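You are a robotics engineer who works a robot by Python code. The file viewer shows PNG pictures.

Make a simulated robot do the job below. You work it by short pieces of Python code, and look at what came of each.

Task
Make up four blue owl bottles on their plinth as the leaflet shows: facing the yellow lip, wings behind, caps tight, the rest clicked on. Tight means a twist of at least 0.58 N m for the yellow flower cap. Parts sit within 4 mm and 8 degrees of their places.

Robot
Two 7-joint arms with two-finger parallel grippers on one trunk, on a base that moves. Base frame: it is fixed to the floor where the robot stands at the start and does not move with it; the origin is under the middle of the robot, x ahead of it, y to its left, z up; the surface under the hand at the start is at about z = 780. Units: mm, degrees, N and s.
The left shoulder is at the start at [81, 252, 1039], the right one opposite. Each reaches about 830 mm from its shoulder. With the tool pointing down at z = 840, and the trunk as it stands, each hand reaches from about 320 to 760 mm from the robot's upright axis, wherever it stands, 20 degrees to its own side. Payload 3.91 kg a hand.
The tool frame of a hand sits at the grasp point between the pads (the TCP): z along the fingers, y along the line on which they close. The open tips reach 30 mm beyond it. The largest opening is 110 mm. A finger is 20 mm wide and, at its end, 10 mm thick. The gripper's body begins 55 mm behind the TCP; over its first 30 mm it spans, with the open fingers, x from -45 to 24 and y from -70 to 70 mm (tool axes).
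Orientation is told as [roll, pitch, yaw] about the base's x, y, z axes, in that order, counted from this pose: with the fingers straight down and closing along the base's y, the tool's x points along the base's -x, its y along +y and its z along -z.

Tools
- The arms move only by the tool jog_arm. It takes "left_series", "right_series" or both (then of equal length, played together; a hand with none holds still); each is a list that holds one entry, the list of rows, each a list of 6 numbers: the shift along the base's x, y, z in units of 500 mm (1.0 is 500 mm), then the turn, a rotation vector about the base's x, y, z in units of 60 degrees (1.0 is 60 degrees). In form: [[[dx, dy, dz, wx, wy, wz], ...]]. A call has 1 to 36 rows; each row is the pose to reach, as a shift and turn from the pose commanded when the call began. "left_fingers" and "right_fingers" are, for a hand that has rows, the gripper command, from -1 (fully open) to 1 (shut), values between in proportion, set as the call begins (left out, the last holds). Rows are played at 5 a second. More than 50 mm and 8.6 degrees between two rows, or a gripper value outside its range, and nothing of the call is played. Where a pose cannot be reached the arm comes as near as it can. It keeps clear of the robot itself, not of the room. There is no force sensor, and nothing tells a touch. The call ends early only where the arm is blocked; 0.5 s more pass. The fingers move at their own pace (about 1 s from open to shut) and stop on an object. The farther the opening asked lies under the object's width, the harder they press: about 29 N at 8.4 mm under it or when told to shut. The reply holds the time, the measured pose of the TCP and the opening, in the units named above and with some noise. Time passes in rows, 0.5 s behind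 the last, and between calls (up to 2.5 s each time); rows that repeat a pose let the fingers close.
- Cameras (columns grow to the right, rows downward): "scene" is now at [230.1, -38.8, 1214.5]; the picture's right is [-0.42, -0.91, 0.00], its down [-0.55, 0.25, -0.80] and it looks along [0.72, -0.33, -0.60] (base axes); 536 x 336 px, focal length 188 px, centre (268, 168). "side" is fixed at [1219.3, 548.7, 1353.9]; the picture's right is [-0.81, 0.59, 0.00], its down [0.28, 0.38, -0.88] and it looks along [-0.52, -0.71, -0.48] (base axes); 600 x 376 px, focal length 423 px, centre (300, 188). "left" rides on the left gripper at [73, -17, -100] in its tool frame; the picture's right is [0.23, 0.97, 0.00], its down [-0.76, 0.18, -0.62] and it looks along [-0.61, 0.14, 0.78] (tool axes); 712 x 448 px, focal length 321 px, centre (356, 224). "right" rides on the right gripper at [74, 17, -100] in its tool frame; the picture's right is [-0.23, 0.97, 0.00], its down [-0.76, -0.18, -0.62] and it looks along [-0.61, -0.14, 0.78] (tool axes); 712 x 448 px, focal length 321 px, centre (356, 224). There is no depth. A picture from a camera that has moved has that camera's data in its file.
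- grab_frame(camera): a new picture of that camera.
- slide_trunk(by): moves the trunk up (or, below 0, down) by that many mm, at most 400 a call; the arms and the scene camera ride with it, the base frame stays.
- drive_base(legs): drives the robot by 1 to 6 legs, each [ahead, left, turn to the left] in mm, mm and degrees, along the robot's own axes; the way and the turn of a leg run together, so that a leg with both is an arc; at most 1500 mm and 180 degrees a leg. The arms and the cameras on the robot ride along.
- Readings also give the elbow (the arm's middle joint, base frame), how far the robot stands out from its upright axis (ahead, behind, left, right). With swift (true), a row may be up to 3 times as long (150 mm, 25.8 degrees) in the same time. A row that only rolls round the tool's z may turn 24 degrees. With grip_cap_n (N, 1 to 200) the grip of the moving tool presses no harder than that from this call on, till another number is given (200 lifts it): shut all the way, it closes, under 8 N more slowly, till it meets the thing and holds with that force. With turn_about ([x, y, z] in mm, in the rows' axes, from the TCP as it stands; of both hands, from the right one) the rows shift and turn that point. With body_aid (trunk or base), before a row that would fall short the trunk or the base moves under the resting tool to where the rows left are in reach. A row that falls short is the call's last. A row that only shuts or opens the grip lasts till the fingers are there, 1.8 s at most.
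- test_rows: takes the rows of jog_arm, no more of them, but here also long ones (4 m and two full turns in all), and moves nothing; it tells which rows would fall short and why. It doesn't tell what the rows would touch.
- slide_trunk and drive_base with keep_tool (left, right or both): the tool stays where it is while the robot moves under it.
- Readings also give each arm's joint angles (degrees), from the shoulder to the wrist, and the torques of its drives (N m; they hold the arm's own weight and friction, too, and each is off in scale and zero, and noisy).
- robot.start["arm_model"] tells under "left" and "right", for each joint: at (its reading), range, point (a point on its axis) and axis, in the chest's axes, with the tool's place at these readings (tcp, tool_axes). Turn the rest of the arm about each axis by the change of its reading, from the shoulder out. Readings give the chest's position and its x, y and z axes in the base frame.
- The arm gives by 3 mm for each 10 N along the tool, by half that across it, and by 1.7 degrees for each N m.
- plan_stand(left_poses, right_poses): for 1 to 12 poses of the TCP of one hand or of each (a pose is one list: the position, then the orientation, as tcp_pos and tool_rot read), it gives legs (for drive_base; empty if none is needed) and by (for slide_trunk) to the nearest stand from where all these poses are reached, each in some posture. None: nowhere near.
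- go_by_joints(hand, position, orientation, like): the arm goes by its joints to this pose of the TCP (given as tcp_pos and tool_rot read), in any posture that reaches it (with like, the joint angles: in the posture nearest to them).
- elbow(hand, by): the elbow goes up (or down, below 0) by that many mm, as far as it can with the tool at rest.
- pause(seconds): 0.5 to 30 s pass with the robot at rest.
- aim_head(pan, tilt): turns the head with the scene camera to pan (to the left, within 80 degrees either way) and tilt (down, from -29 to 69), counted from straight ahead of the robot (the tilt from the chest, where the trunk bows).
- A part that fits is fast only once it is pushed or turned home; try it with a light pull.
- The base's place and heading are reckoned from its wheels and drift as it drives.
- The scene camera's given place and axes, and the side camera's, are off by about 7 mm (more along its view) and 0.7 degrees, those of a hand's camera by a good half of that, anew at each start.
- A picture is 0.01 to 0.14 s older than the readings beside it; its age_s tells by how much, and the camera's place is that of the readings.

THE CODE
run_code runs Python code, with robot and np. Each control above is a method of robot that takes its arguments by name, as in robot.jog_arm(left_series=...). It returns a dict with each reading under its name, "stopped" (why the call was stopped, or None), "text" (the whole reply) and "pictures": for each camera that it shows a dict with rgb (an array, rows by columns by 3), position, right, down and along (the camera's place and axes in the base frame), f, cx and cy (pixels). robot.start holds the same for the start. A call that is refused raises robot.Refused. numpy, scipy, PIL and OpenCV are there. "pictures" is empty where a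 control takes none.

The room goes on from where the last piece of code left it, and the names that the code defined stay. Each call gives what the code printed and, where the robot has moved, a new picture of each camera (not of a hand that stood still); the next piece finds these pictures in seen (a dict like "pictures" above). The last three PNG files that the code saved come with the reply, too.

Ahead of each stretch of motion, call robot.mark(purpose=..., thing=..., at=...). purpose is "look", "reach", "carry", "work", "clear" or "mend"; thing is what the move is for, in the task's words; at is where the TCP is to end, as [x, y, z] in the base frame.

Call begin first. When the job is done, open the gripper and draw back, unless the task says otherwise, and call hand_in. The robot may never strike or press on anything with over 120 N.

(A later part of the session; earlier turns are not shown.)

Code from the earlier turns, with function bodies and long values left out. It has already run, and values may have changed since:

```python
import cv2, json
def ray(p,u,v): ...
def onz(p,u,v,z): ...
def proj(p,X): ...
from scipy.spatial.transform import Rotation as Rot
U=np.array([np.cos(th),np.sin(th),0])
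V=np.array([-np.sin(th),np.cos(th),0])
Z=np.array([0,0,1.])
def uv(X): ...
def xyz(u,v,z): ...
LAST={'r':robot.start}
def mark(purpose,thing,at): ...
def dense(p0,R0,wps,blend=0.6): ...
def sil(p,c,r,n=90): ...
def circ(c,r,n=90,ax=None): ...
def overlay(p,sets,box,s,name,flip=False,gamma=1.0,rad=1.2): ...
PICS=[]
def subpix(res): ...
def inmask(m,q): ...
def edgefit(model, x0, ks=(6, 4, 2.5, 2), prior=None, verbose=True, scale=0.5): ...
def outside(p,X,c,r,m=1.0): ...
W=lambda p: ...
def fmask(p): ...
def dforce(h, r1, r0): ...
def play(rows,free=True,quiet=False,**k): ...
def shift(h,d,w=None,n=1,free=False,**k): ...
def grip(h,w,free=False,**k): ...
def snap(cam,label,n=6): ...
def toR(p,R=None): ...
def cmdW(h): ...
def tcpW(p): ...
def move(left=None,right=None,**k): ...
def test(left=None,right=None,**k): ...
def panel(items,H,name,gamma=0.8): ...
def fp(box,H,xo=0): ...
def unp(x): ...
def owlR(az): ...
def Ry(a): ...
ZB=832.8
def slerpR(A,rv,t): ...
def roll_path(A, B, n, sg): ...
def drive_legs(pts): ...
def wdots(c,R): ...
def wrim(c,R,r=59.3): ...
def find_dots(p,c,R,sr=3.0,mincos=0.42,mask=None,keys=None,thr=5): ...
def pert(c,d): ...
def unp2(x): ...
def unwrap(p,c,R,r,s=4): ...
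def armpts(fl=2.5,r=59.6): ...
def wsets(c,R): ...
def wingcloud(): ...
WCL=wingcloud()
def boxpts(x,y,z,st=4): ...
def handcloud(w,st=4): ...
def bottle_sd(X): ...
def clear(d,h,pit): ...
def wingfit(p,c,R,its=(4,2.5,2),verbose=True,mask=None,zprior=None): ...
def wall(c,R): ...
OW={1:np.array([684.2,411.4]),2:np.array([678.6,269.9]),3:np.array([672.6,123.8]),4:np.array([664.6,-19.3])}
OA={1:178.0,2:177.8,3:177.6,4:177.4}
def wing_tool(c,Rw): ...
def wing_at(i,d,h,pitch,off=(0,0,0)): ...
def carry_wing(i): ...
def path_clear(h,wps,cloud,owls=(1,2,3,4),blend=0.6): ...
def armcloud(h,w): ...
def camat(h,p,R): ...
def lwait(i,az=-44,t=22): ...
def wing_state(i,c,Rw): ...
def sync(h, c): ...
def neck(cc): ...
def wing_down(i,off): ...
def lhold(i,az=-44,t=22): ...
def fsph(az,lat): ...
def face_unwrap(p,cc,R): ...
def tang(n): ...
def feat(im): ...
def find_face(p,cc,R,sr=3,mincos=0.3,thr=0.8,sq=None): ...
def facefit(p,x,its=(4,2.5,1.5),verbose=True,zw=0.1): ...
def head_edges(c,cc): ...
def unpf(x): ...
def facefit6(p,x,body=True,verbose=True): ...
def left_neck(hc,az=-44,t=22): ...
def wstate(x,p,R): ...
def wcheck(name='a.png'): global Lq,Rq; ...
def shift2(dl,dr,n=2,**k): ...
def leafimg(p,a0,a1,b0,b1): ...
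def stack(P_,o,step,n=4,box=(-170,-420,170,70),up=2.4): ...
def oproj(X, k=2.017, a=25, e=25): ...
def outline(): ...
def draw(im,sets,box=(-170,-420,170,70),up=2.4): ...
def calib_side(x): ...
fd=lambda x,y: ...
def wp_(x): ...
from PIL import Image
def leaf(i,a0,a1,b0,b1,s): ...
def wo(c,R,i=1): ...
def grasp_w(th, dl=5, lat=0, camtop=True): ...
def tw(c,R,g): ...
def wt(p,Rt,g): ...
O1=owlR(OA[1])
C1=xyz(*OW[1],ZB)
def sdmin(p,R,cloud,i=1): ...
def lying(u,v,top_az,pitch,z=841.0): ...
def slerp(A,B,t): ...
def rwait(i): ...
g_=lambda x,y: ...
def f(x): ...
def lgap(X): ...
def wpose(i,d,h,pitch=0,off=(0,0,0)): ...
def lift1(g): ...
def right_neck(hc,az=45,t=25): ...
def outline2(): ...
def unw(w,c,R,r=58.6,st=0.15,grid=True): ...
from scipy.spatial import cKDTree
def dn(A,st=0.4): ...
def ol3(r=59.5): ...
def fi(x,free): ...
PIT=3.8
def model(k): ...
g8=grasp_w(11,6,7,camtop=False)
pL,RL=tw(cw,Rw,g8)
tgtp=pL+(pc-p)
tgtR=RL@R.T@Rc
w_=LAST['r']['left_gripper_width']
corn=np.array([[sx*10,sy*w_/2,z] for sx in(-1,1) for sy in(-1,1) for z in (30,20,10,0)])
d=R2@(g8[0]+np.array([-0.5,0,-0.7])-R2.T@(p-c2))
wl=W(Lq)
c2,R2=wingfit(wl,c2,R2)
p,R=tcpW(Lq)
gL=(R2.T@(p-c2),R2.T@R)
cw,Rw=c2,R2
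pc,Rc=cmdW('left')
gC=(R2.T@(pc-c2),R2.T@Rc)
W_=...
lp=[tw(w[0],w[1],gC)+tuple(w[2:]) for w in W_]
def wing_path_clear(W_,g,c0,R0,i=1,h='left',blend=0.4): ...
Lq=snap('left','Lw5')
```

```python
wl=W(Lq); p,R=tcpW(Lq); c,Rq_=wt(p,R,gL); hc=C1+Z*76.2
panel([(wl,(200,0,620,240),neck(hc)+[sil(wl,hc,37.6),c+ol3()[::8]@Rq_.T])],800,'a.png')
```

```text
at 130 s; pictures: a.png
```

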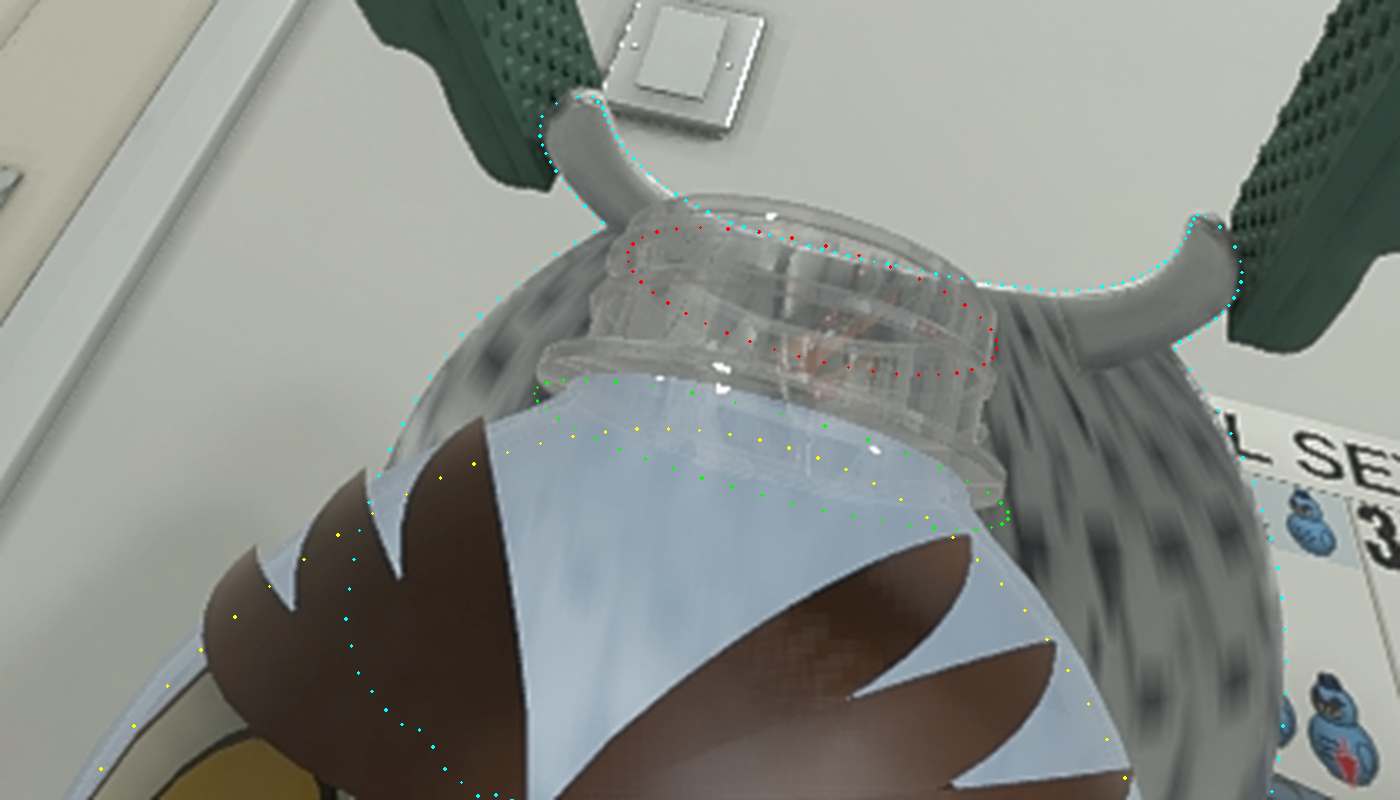

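```python
x,o=facefit(wl,[*OW[1],909+2,OA[1]])
he=head_edges(wl,xyz(*x[:3])); print(len(he))
xq=facefit6(wl,x,body=False)
panel([(wl,(200,0,620,240),neck(xyz(*xq[:3]))+[sil(wl,xyz(*xq[:3]),37.6),he,np.array(list(o.values()))])],800,'a.png')
```

```text
face 5 rms px 1.15 [682.3 411.9 911.5 179. ] sd [0.18, 0.22, 0.04, 0.61]
12
Lw5 5 12 0 [682.1 411.8 911.2 178.7  -0.2   0.8] rms 1.08 sd [0.3 0.2 0.4 0.6 0.3 0.9]
at 130 s; pictures: a.png
```

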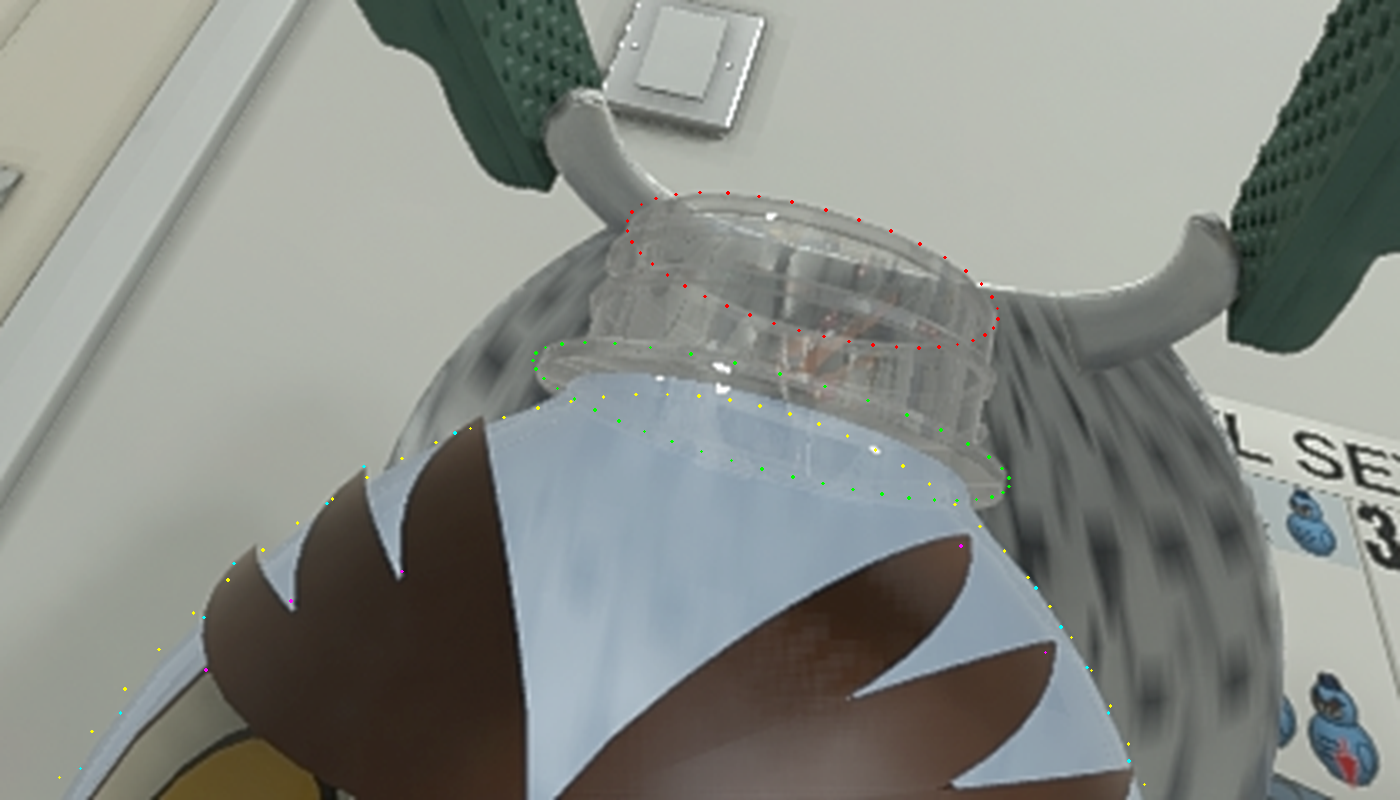

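```python
def home(x,d=0,h=0,off=(0,0,0),pit=None):
    O=Rot.from_rotvec(np.radians(x[4]*U+x[5]*V)).as_matrix()@owlR(x[3]) if len(x)>4 else owlR(x[3])
    return xyz(*x[:3])+O@(np.array([-d,0,-76.2-0.5+h])+np.array(off,float)),O@Ry(PIT if pit is None else pit)
xb=np.array([682.6,411.7,911,178.6])
p,R=tcpW(Lq); c,Rq_=wt(p,R,gL); pc,Rc=cmdW('left'); gC=(Rq_.T@(pc-c),Rq_.T@Rc)
W_=[home(xb,31,50)+(20,),home(xb,32,0)+(14,)]
lp=[tw(w[0],w[1],gC)+tuple(w[2:]) for w in W_]
OW[1]=xb[:2].copy(); wing_path_clear([(w[0]-Z*2,w[1]) for w in W_],gL,c-Z*2,Rq_)
rn=right_neck(xyz(683,411.5,909))
rp=[(xyz(668,300,1035),rn[1],25),(rn[0]-rn[1][:,2]*42,rn[1],25)]
path_clear('right',rp,armcloud('right',64))
A=tw(*W_[-1][:2],gL); HL=A[0]+armcloud('left',90.4)@A[1].T; HR=rn[0]+armcloud('right',64)@rn[1].T
print('hand-hand',cKDTree(HL).query(HR)[0].min())
test(left=lp,right=rp)
```

```text
wing-bottle, wing-leaflet, hand-bottle, hand-leaflet, lowest: [  4.  43.   3. 114. 796.] at [0.9 0.9 0.9 0.9 0.9]
clear owls 32 (at 0.97) leaflet 191 lowest 983
hand-hand 14.419240639772587
9 rows: every row is in reach
at 130 s; pictures: scene, side
```

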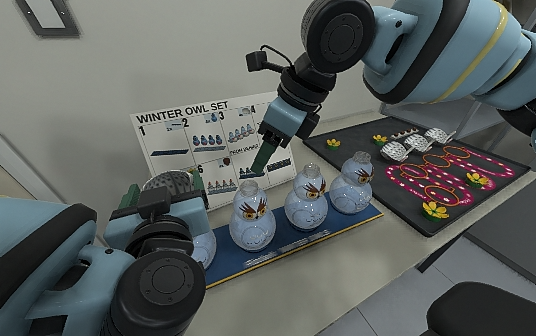

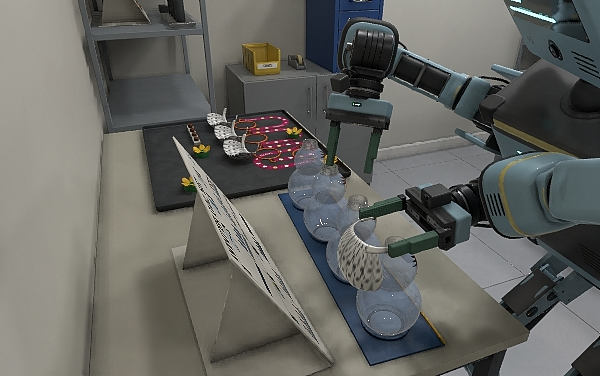

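```python
r=move(left=lp,right=rp)
Lq=snap('left','Lw6');Rq=snap('right','Rw6'); wl=W(Lq); wr=W(Rq); p,R=tcpW(Lq); c,Rq_=wt(p,R,gL); hc=xyz(*xb[:3])
panel([(wl,(170,0,600,330),[sil(wl,hc,37.6),sil(wl,hc-Z*76.2,55.6),c+ol3()[::8]@Rq_.T])],900,'a.png')
hr=xyz(683,411.5,909)
im=overlay(wr,neck(hr)+[sil(wr,hr,37.6),sil(wr,hr-Z*76.2,55.6),c-Z*2+ol3()[::8]@Rq_.T],(220,0,520,260),3.6,'b.png')
```

```text
left at [688.8 405.1 881.2] lag [-2.  -0.9 -1.5] [ 0.1  0.1 -0.2] w 90.2 q [145, -6, -135, 122, -157, 103, -34] tq [13.55, 2.2, 4.96, -0.49, -0.5, 0.69, 0.06]
  right at [ 663.3  388.6 1014.8] lag [-2.3  1.7  0.5] [ 0.1 -0.1 -0.2] w 63.9 q [148, 24, -92, 109, 97, -71, -138] tq [15.41, -0.83, 6.88, -2.23, -0.35, -0.01, 0.08]
at 133 s; pictures: scene, right, left, side, a.png, b.png
```

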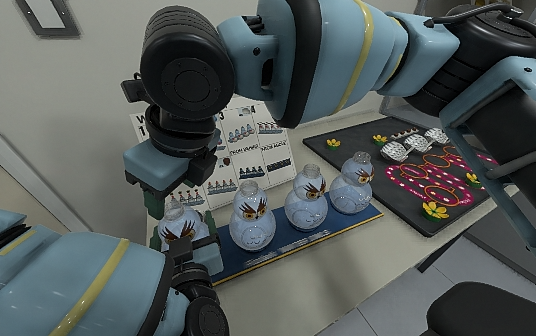

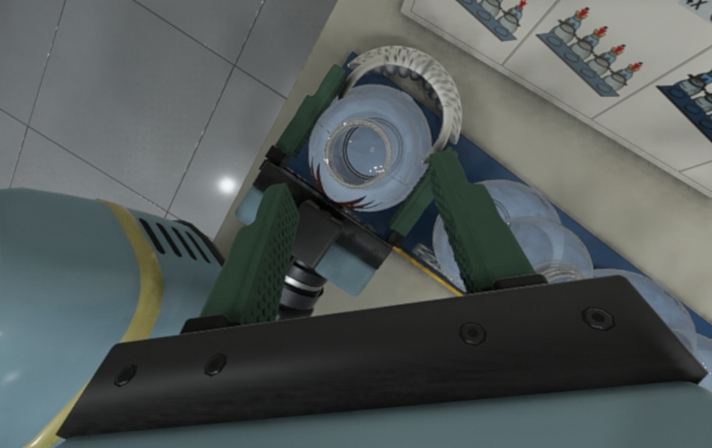

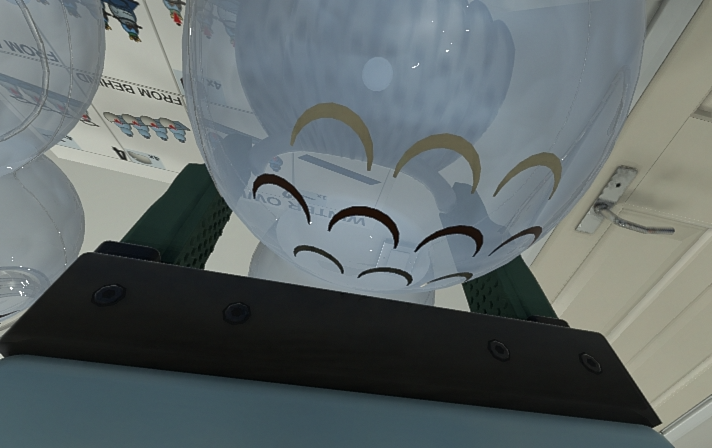

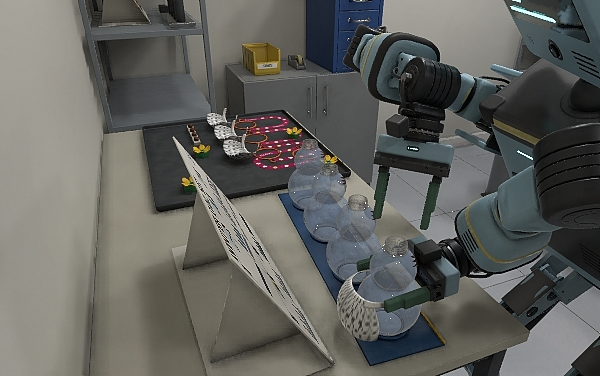

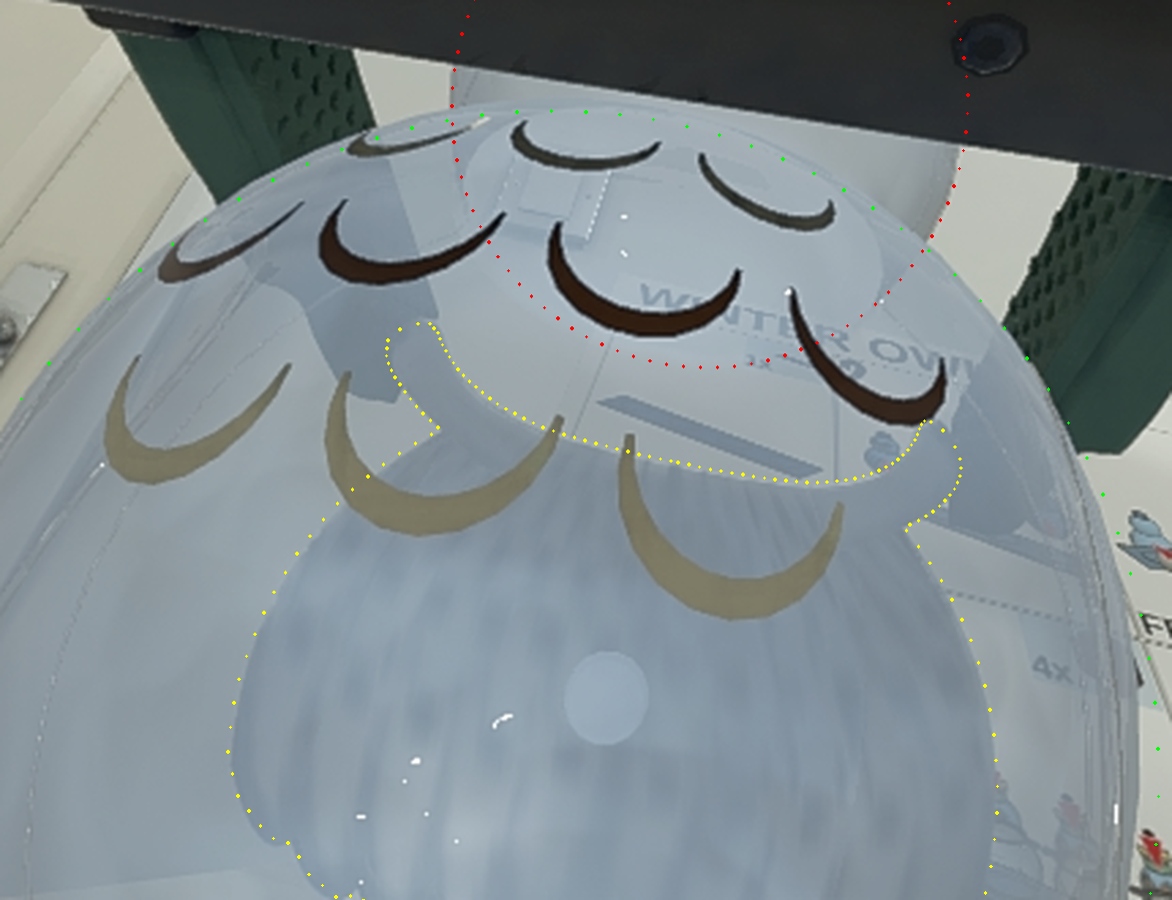

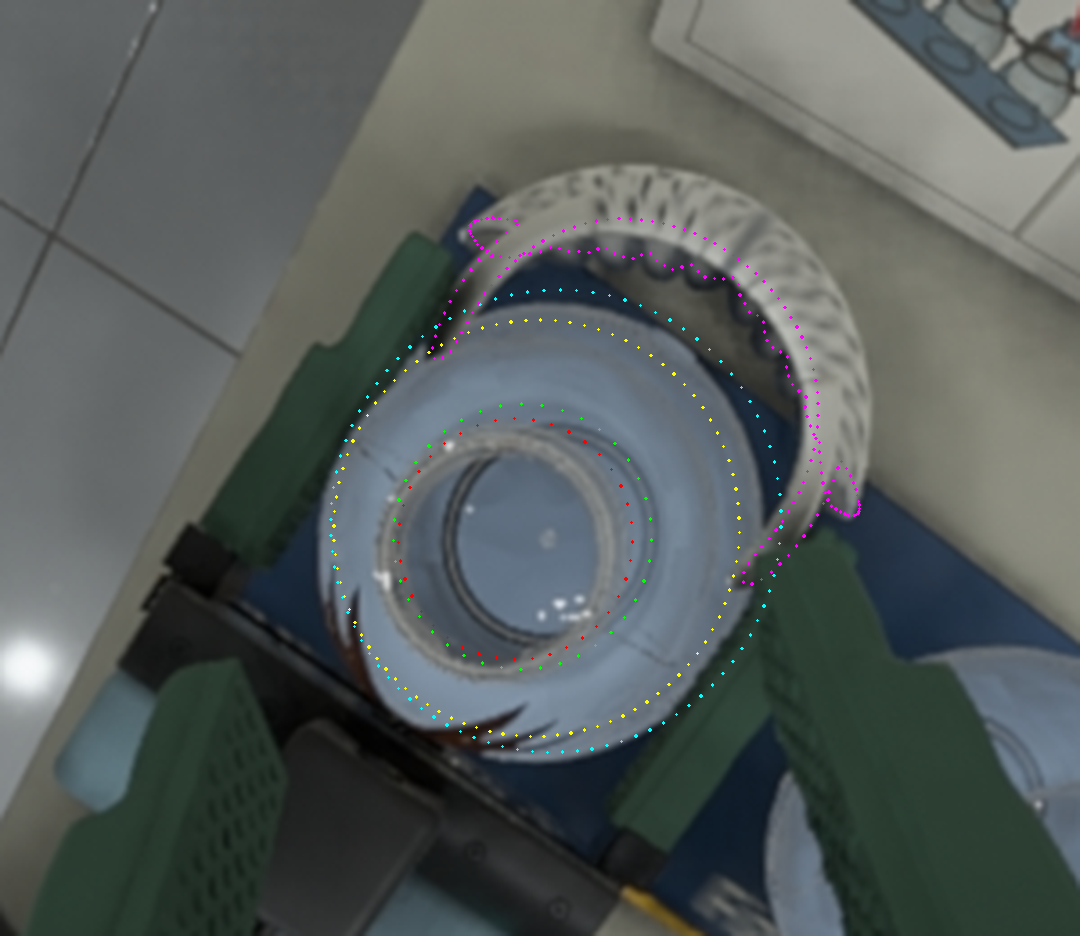

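```python
def neckfit(w,x0,zh=909.,ks=(8,5,3,2),name=None):
    mk=cv2.erode(fmask({k:v for k,v in w.items() if k!='hide'}),np.ones((7,7),np.uint8))
    def md(x):
        h=xyz(x[0],x[1],x[2]); A=circ(h+Z*50.2,17.2,72); B=sil(w,h,37.6,72)
        return [(w,A,inmask(mk,proj(w,A)),{}),(w,B,inmask(mk,proj(w,B))&outside(w,B,h+Z*42,22),{})]
    x=edgefit(md,[x0[0],x0[1],zh],ks=ks,prior=lambda x:np.array([(x[2]-zh)*0.7]))
    if name:
        h=xyz(*x); q=proj(w,h[None])[0]; bx=(int(max(q[0]-110,0)),int(max(q[1]-110,0)),int(q[0]+110),int(q[1]+110))
        overlay(w,neck(h)+[sil(w,h,37.6),sil(w,h-Z*76.2,55.6)],bx,4,name)
    return x
n0=uv(onz(wr,220+497/3.6,555/3.6,959.2)); print(n0)
xr=neckfit(wr,n0,ks=(3,2),name='a.png'); print(xr)
def bodyfit(w,c0,ks=(8,5,3,2),r=55.4):
    mk=cv2.erode(fmask({k:v for k,v in w.items() if k!='hide'}),np.ones((5,5),np.uint8))
    def md(x):
        c=xyz(*x); B=sil(w,c,r,180); return [(w,B,inmask(mk,proj(w,B))&(B[:,2]<c[2]+42)&(B[:,2]>c[2]-35),{})]
    return edgefit(md,uv(c0) if len(c0)==3 else c0,ks=ks)
xl=bodyfit(wl,hc-Z*76.2); print(xl); pts_=edgefit.pts[0]
panel([(wl,(150,0,680,330),[sil(wl,xyz(*xl),55.4),pts_])],900,'b.png')
```

```text
[680.1 412.6 959.2]
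fit n 138 med 0.59 inl 0.57
[680.2 413.1 905.9]
fit n 65 med 0.67 inl 0.51
[682.8 412.3 836.2]
at 133 s; pictures: a.png, b.png
```

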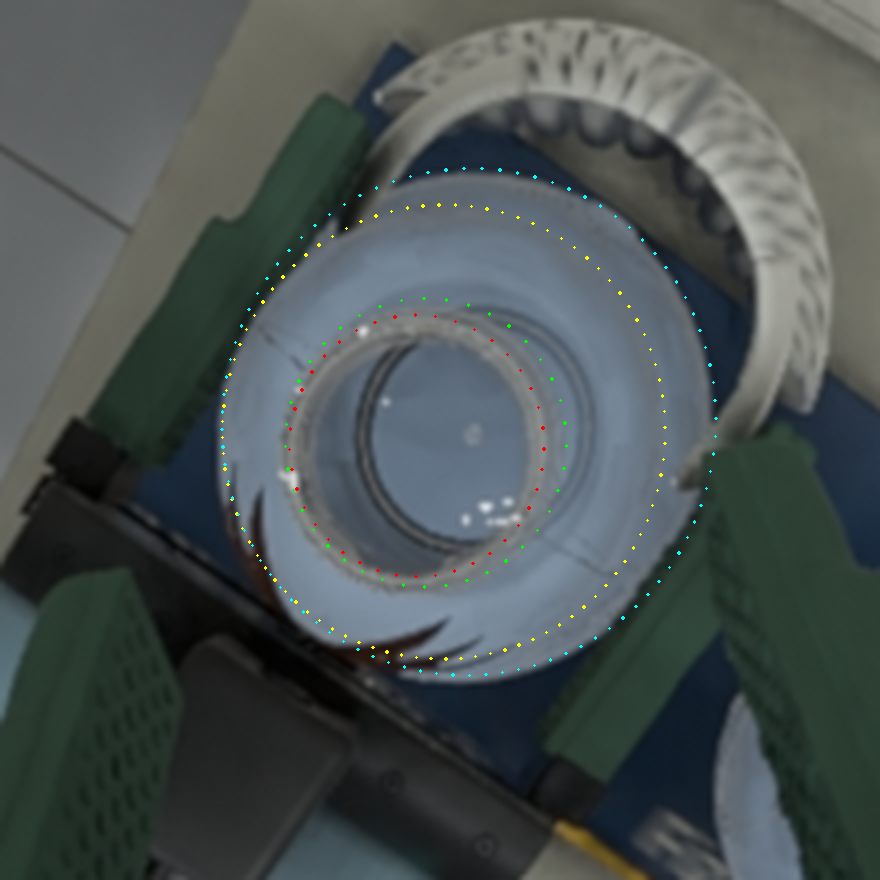

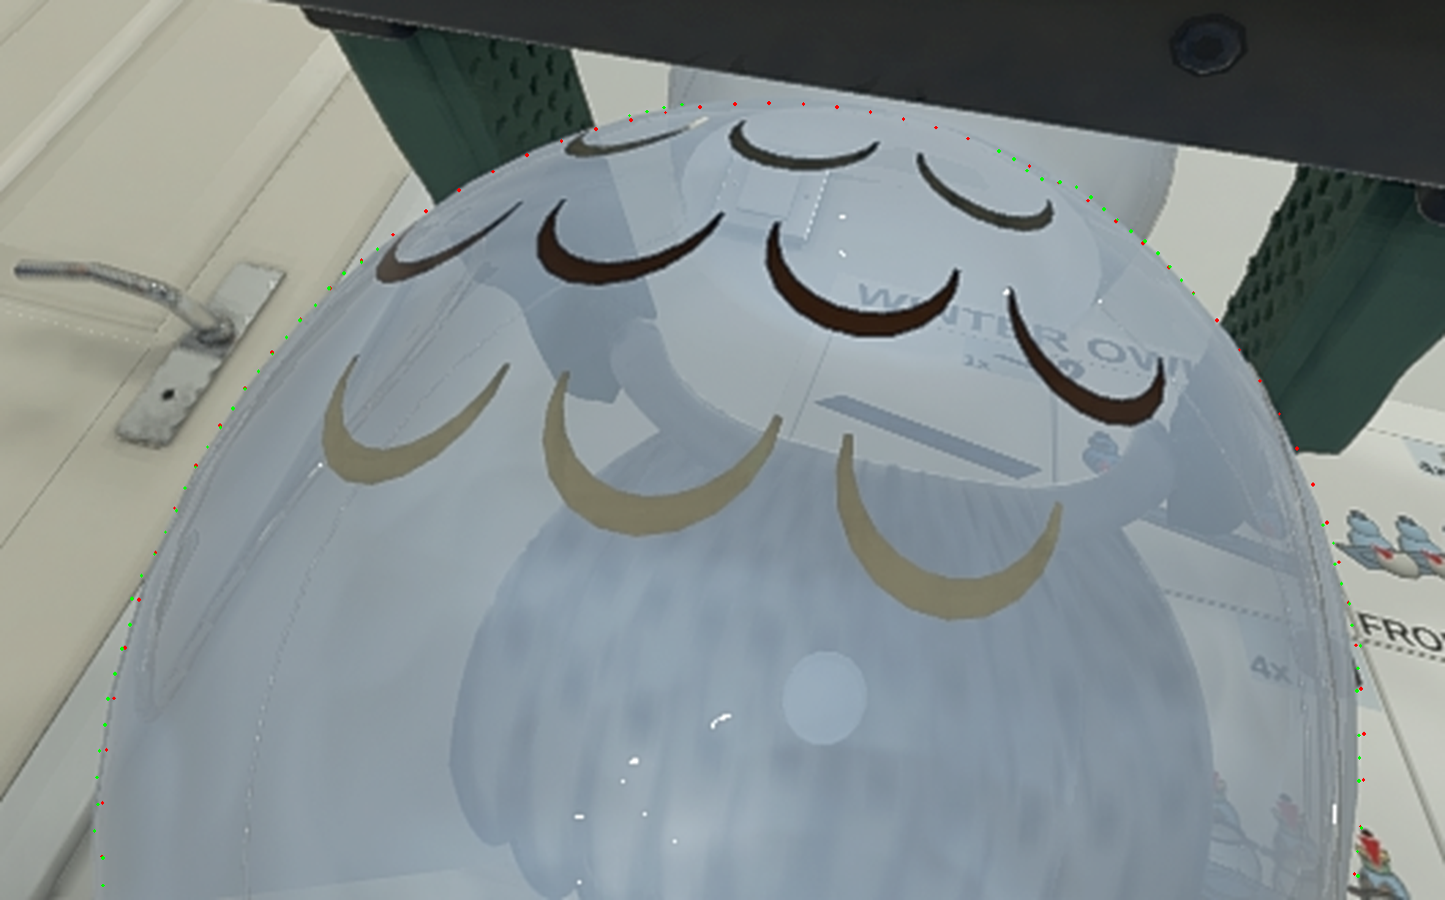

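```python
def hit(w,q,c,r):
    o,d=ray(w,*q); b=d@(c-o); D=np.sqrt(b*b-((c-o)@(c-o)-r*r)); return o+d*(b-D),o+d*(b+D)
f_=fp((150,0,680,330),900); cb=xyz(*xl); O=owlR(178.6)
for q in [f_(825,697),f_(783,697),f_(868,697),f_(825,650),f_(825,744)]: print([np.round(O.T@(X-cb),1) for X in hit(wl,q,cb,55.4)])
w91=W(PICS[91]); f2=fp((200,0,600,330),1000); print(PICS[91]['label'],[np.round(O.T@(X-C1),1) for X in hit(w91,f2(688,412),C1,55.4)])
```

```text
[array([ 52.9,  12.1, -11.3]), array([-55.4,   0.1,  -0.6])]
[array([ 53.2,  10.1, -11.7]), array([-55. ,  -6.5,  -2.1])]
[array([ 52.5,  14.1, -10.8]), array([-55. ,   6.9,   0.9])]
[array([53.4, 11.6, -9.2]), array([-55. ,  -1.7,   6.3])]
[array([ 52.3,  12.6, -13.2]), array([-54.9,   1.9,  -7.2])]
Rq [array([19.9,  5.6, 51.4]), array([-55.4,   0.6,   0.9])]
at 133 s; pictures: none, as the robot has not moved
```

```python
p,R=tcpW(Rq); pc,Rc=cmdW('right')
rn=right_neck(xyz(xr[0],xr[1],908.8)); 
mark('reach','owl bottle',toR(rn[0]))
r=move(right=[(rn[0]+(pc-p),rn[1]@R.T@Rc,14)],rw=48)
Rq=snap('right','Rw7'); wr=W(Rq); xr=neckfit(wr,xr,zh=907.5,ks=(5,3,2),name='a.png'); p,R=tcpW(Rq)
print(xr,'neck in tool',R.T@(xyz(*xr)+Z*45.5-p))
```

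```text
right at [675.  399.6 977.2] lag [-1.3 -0.8  1.4] [ 0.2 -0.1  0.2] w 47.7 q [145, 22, -96, 108, 93, -67, -138] tq [15.31, 0.09, 6.79, -2.33, -0.33, 0.16, -0.05]
fit n 109 med 0.8 inl 0.48
[680.5 412.4 905.2] neck in tool [-1.3 -0.2 28.4]
at 134 s; pictures: scene, right, side, a.png
```

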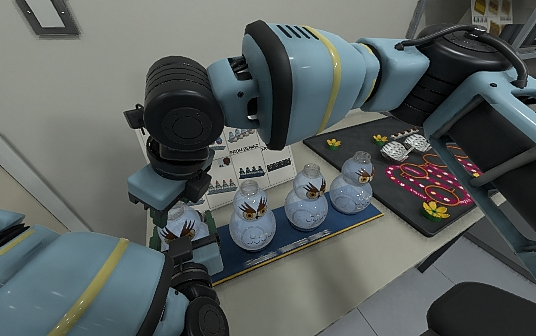

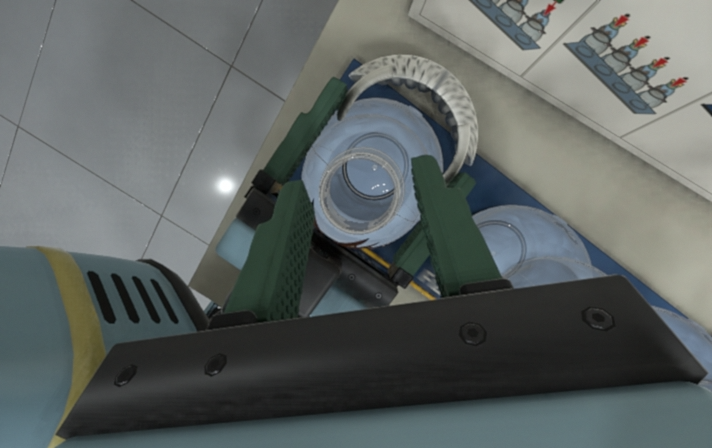

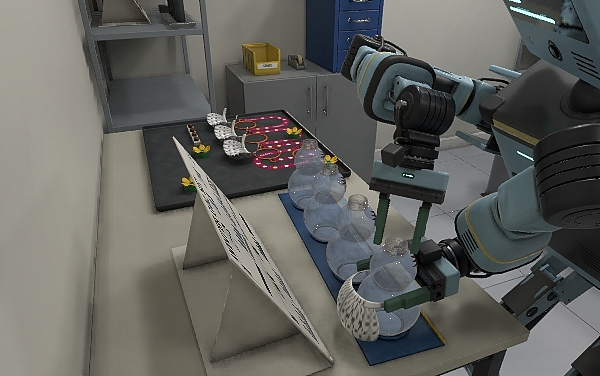

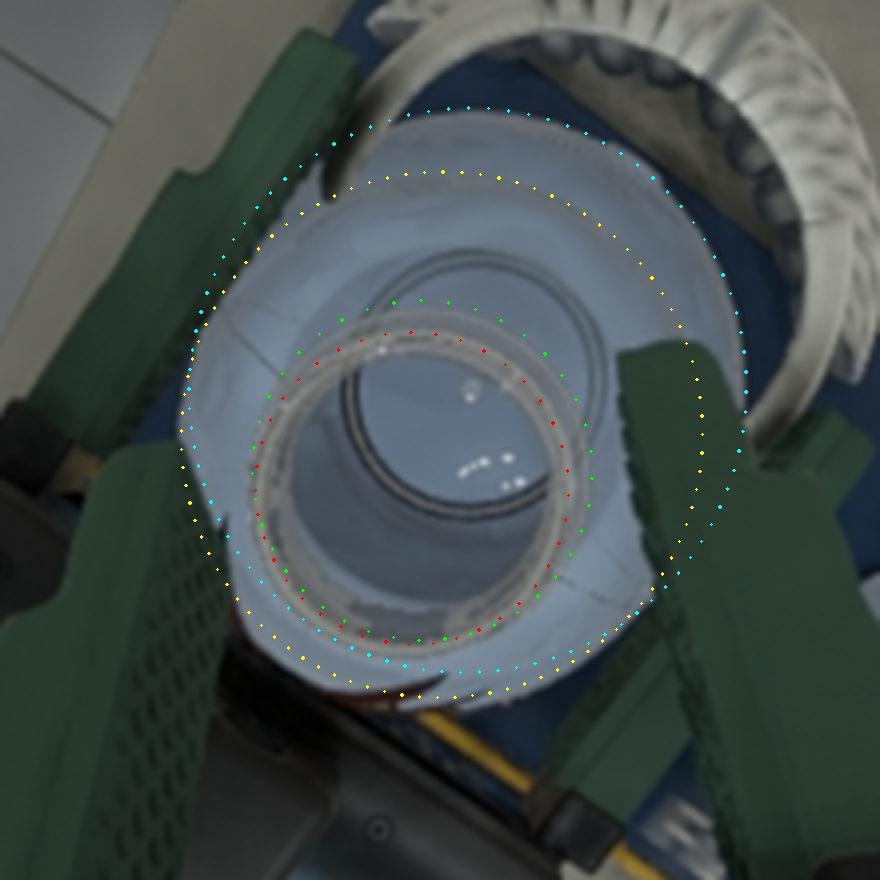

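```python
r=grip('right',15); rR0=r
r=shift('right',[0,0,-6],n=1)
print(dforce('right',r,rR0))
def findisc(w,X,O,sr=5):
    t=np.arange(-13,13.01,0.2); A,B=np.meshgrid(t,t); g=np.asarray(w['rgb'],np.float32).mean(2)
    q=proj(w,X+A[...,None]*O[:,1]+B[...,None]*O[:,2]).astype(np.float32); P=cv2.remap(g,q[...,0]-.5,q[...,1]-.5,cv2.INTER_CUBIC)
    k=int(sr/0.2); tt=t[k:-k]; rr=np.hypot(*np.meshgrid(tt,tt)); T=(np.tanh((6.9-rr)/0.5)*np.exp(-((rr-6.9)/1.2)**2)).astype(np.float32); T-=T.mean()
    xy,sc=subpix(cv2.matchTemplate(P,T,cv2.TM_CCORR))
    return X+(xy[0]-k)*0.2*O[:,1]+(xy[1]-k)*0.2*O[:,2]
def lstate(name='a.png',faz=178.6):
    global Lq,Rq,xl,wl,wr
    Lq=snap('left','Lq');Rq=snap('right','Rq'); wl=W(Lq); wr=W(Rq); p,R=tcpW(Lq); c,Rw_=wt(p,R,gL); O=owlR(faz)
    xl=bodyfit(wl,xyz(*xl),ks=(8,5,3,2)); cb=xyz(*xl); D=findisc(wl,cb-O[:,0]*55.4,O)
    M=c+Rw_@Ry(-PIT)@np.array([-58.6,0,0])
    print('body',np.round(xl,1),'disc-body',np.round(O.T@(D-cb),1),'| wing centre-body',np.round(O.T@(c-cb),1),'mate-disc',np.round(O.T@(M-D),1),'rot',np.round(np.degrees(Rot.from_matrix(O.T@Rw_@Ry(-PIT)).as_rotvec()),1))
    a=overlay(wl,[sil(wl,cb,55.4),c+ol3()[::8]@Rw_.T,circ(D,6.9,16,O[:,0])],(170,0,600,300),800/300,None,True,0.8); b=overlay(wr,[],(280,30,500,250),800/220,None,False,0.8)
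    Image.fromarray(np.hstack([np.array(a.resize((a.width,800))),np.array(b.resize((b.width,800)))])).save(name)
    return O,cb,D,c,Rw_,M
st=lstate()
```

```text
right at [675.1 399.5 977.1] lag [-0.8 -0.7  0.8] [ 0.1 -0.1  0.1] w 34.0 q [145, 22, -96, 108, 93, -67, -138] tq [15.62, -0.28, 6.97, -1.92, -0.31, 0.06, 0.14]
  right at [674.6 400.9 975.8] lag [-1.3  0.8  5.5] [ 0.2 -0.3  0.2] w 34.0 q [145, 22, -96, 108, 93, -67, -138] tq [11.07, -1.54, 3.32, 0.31, 0.41, -0.75, 0.18]
[ -2.9  -0.8 -10.3  -0.   -0.3  -0.1]
fit n 63 med 0.68 inl 0.51
body [682.9 412.1 835.6] disc-body [-55.4  -0.1  -0.4] | wing centre-body [-29.1   1.4  -1.8] mate-disc [-32.3   1.6  -1.5] rot [-0.1 -0.1 -0.1]
at 135 s; pictures: scene, right, side, a.png
```

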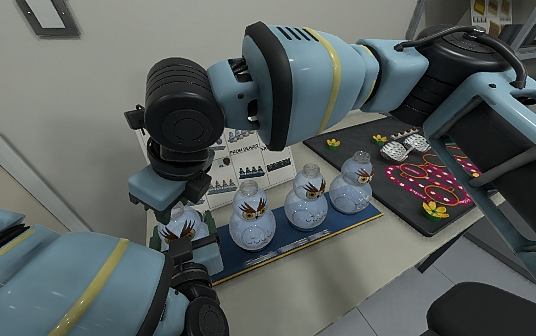

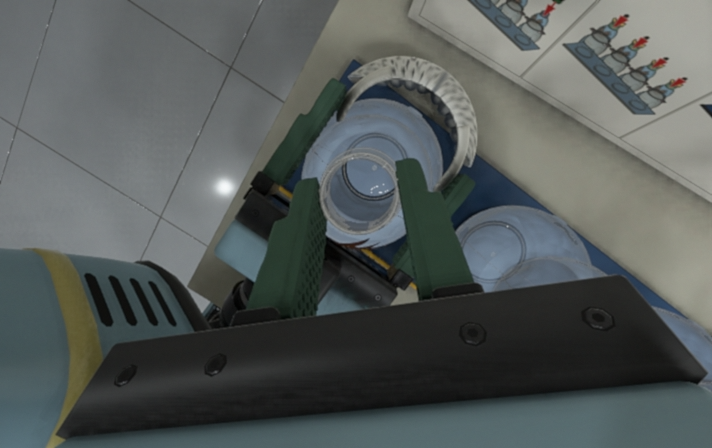

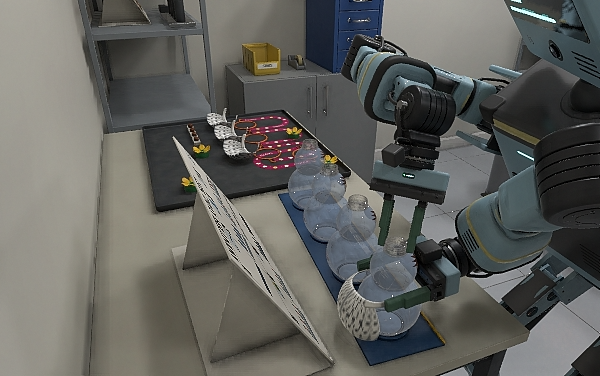

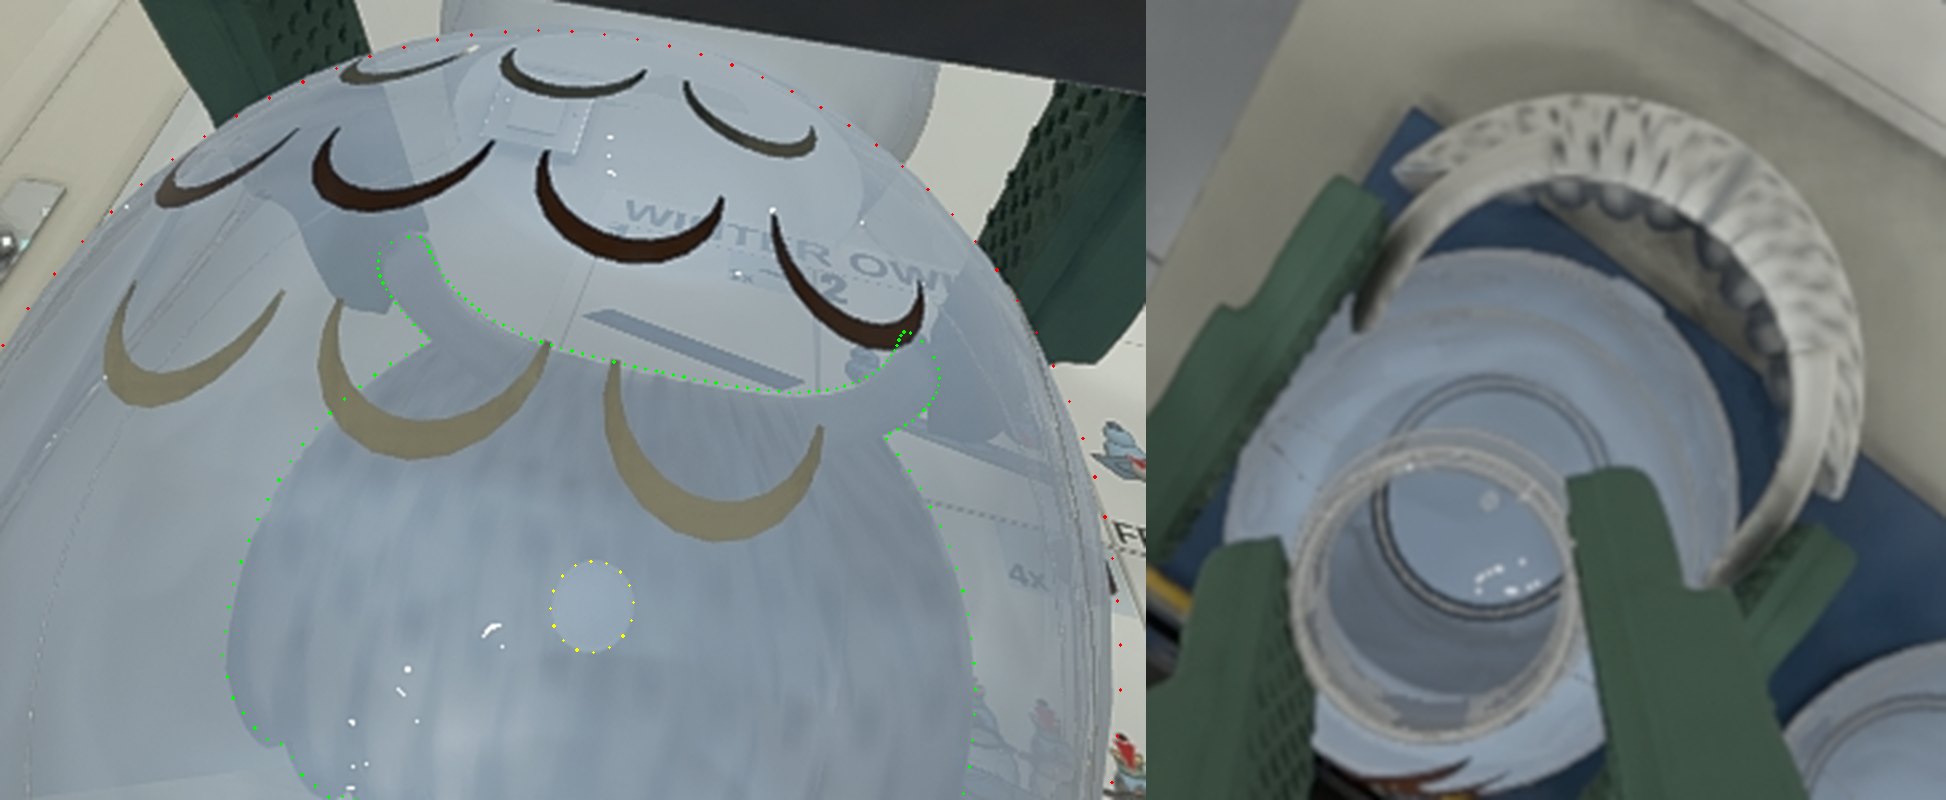

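```python
def lmove(dO,O,n=1,first=None,**k):
    d=toR(O@np.array(dO,float)+C1)-toR(C1)
    if first is None: return shift('left',d,n=n,free=True,**k)
    d0=toR(O@np.array(first,float)+C1)-toR(C1)
    rows=[list((d0+(d-d0)*i/n)/500)+[0,0,0] for i in range(n+1)]
    return play({'left_series':[[[float(a) for a in r_] for r_ in rows]]},free=True,**k)
O=st[0]
mark('work','wings',toR(cmdW('left')[0]+O[:,0]*32))
# aim from the true pose: take out the standing lag
r=lmove([19,-0.7,0.4],O,n=2,first=[3,-0.7,0.4]); rL0=r
st=lstate()
```

```text
left at [670.6 406.3 881.9] lag [-0.5 -0.5 -0.7] [ 0.1  0.1 -0.2] w 90.2 q [145, -7, -134, 125, -156, 106, -34] tq [12.5, 0.85, 4.34, 0.21, -0.63, 0.84, 0.11]
fit n 62 med 0.56 inl 0.66
body [682.4 413.2 836.1] disc-body [-55.4   0.3  -0.6] | wing centre-body [-11.4   1.8  -1.9] mate-disc [-14.6   1.7  -1.4] rot [-0.1 -0.1 -0.2]
at 136 s; pictures: scene, left, side, a.png
```

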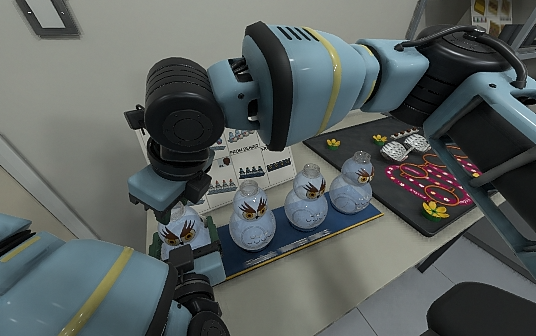

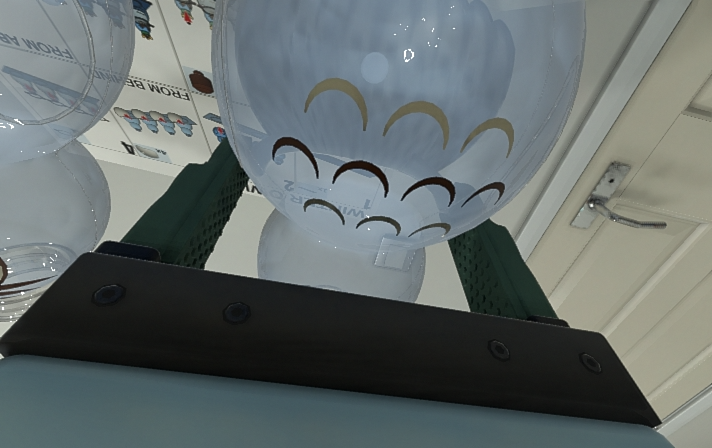

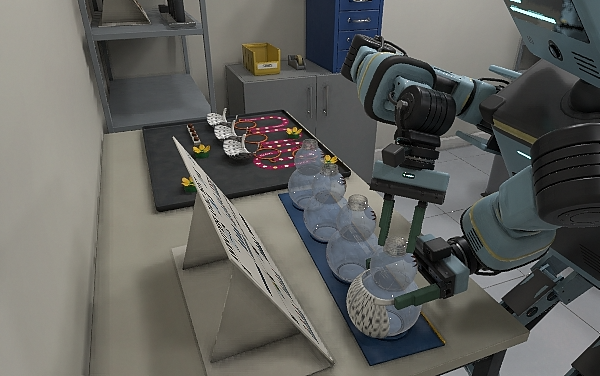

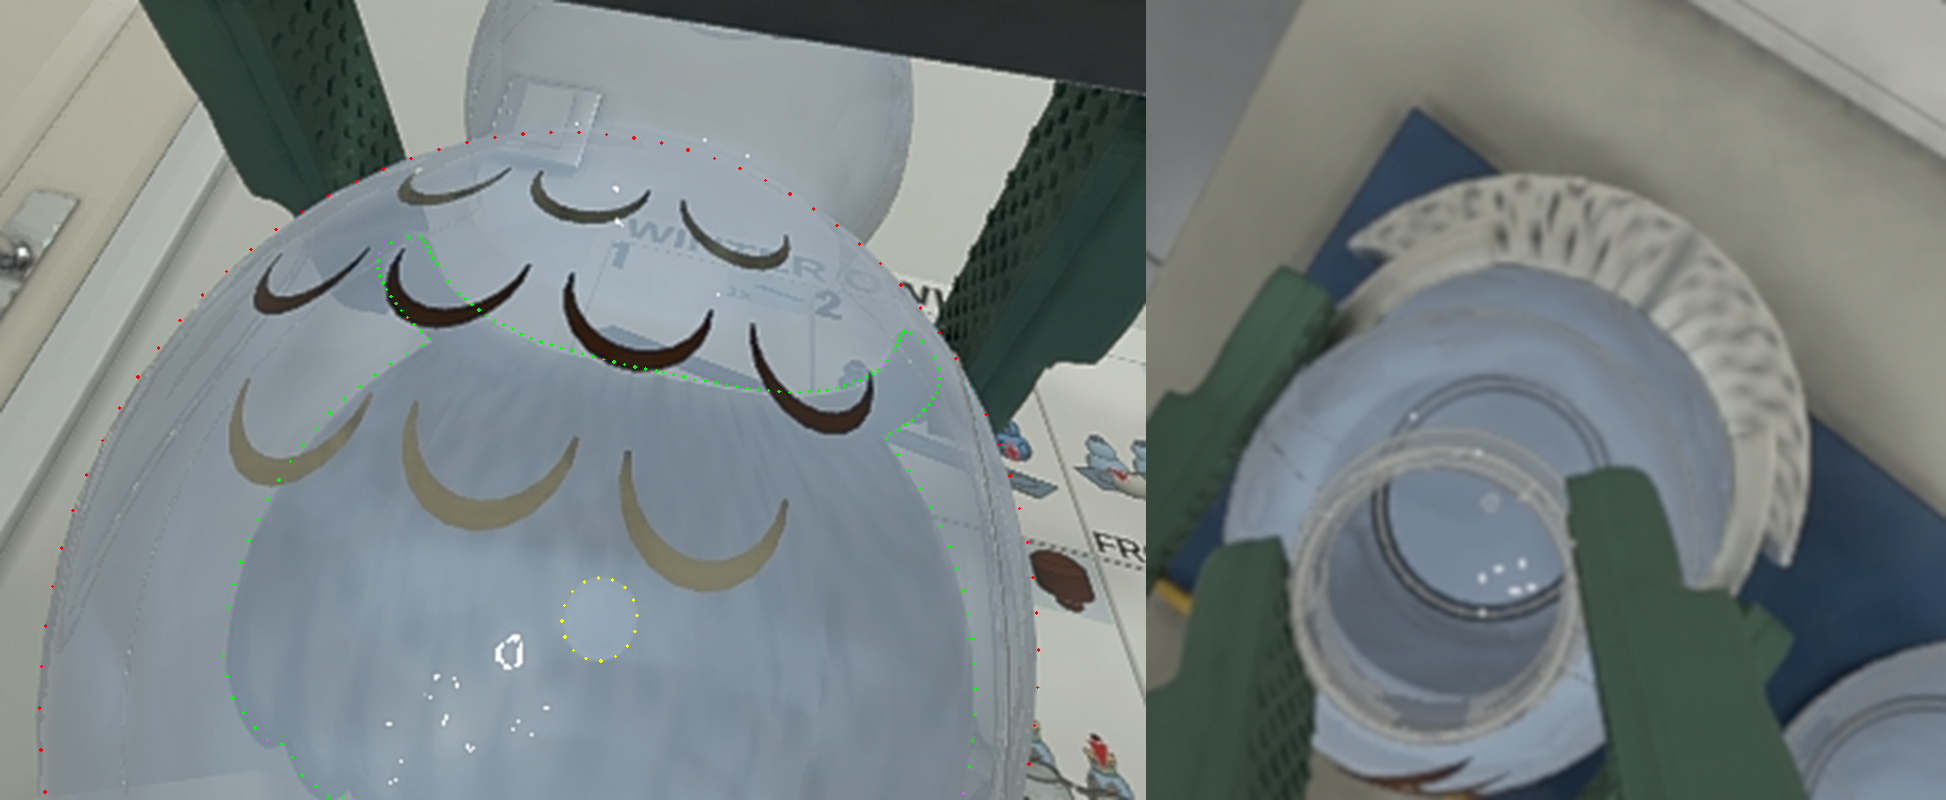

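```python
r=lmove([3,-1.8,1.4],O,n=1); print(dforce('left',r,rL0)); rL1=r
st=lstate()
```

```text
left at [667.8 406.8 883.3] lag [-0.2 -1.8 -0.4] [ 0.1  0.  -0.1] w 90.2 q [145, -7, -134, 125, -156, 107, -33] tq [13.38, 2.29, 4.77, -0.5, -0.47, 0.85, 0.13]
[ 2.8  0.3  3.3 -0.   0.8  0.1]
fit n 61 med 0.59 inl 0.62
body [682.4 412.9 837.1] disc-body [-55.4   0.3  -0.7] | wing centre-body [-8.5  0.8 -1.6] mate-disc [-11.7   0.7  -0.9] rot [-0.2 -0.1 -0.2]
at 137 s; pictures: scene, side, a.png
```

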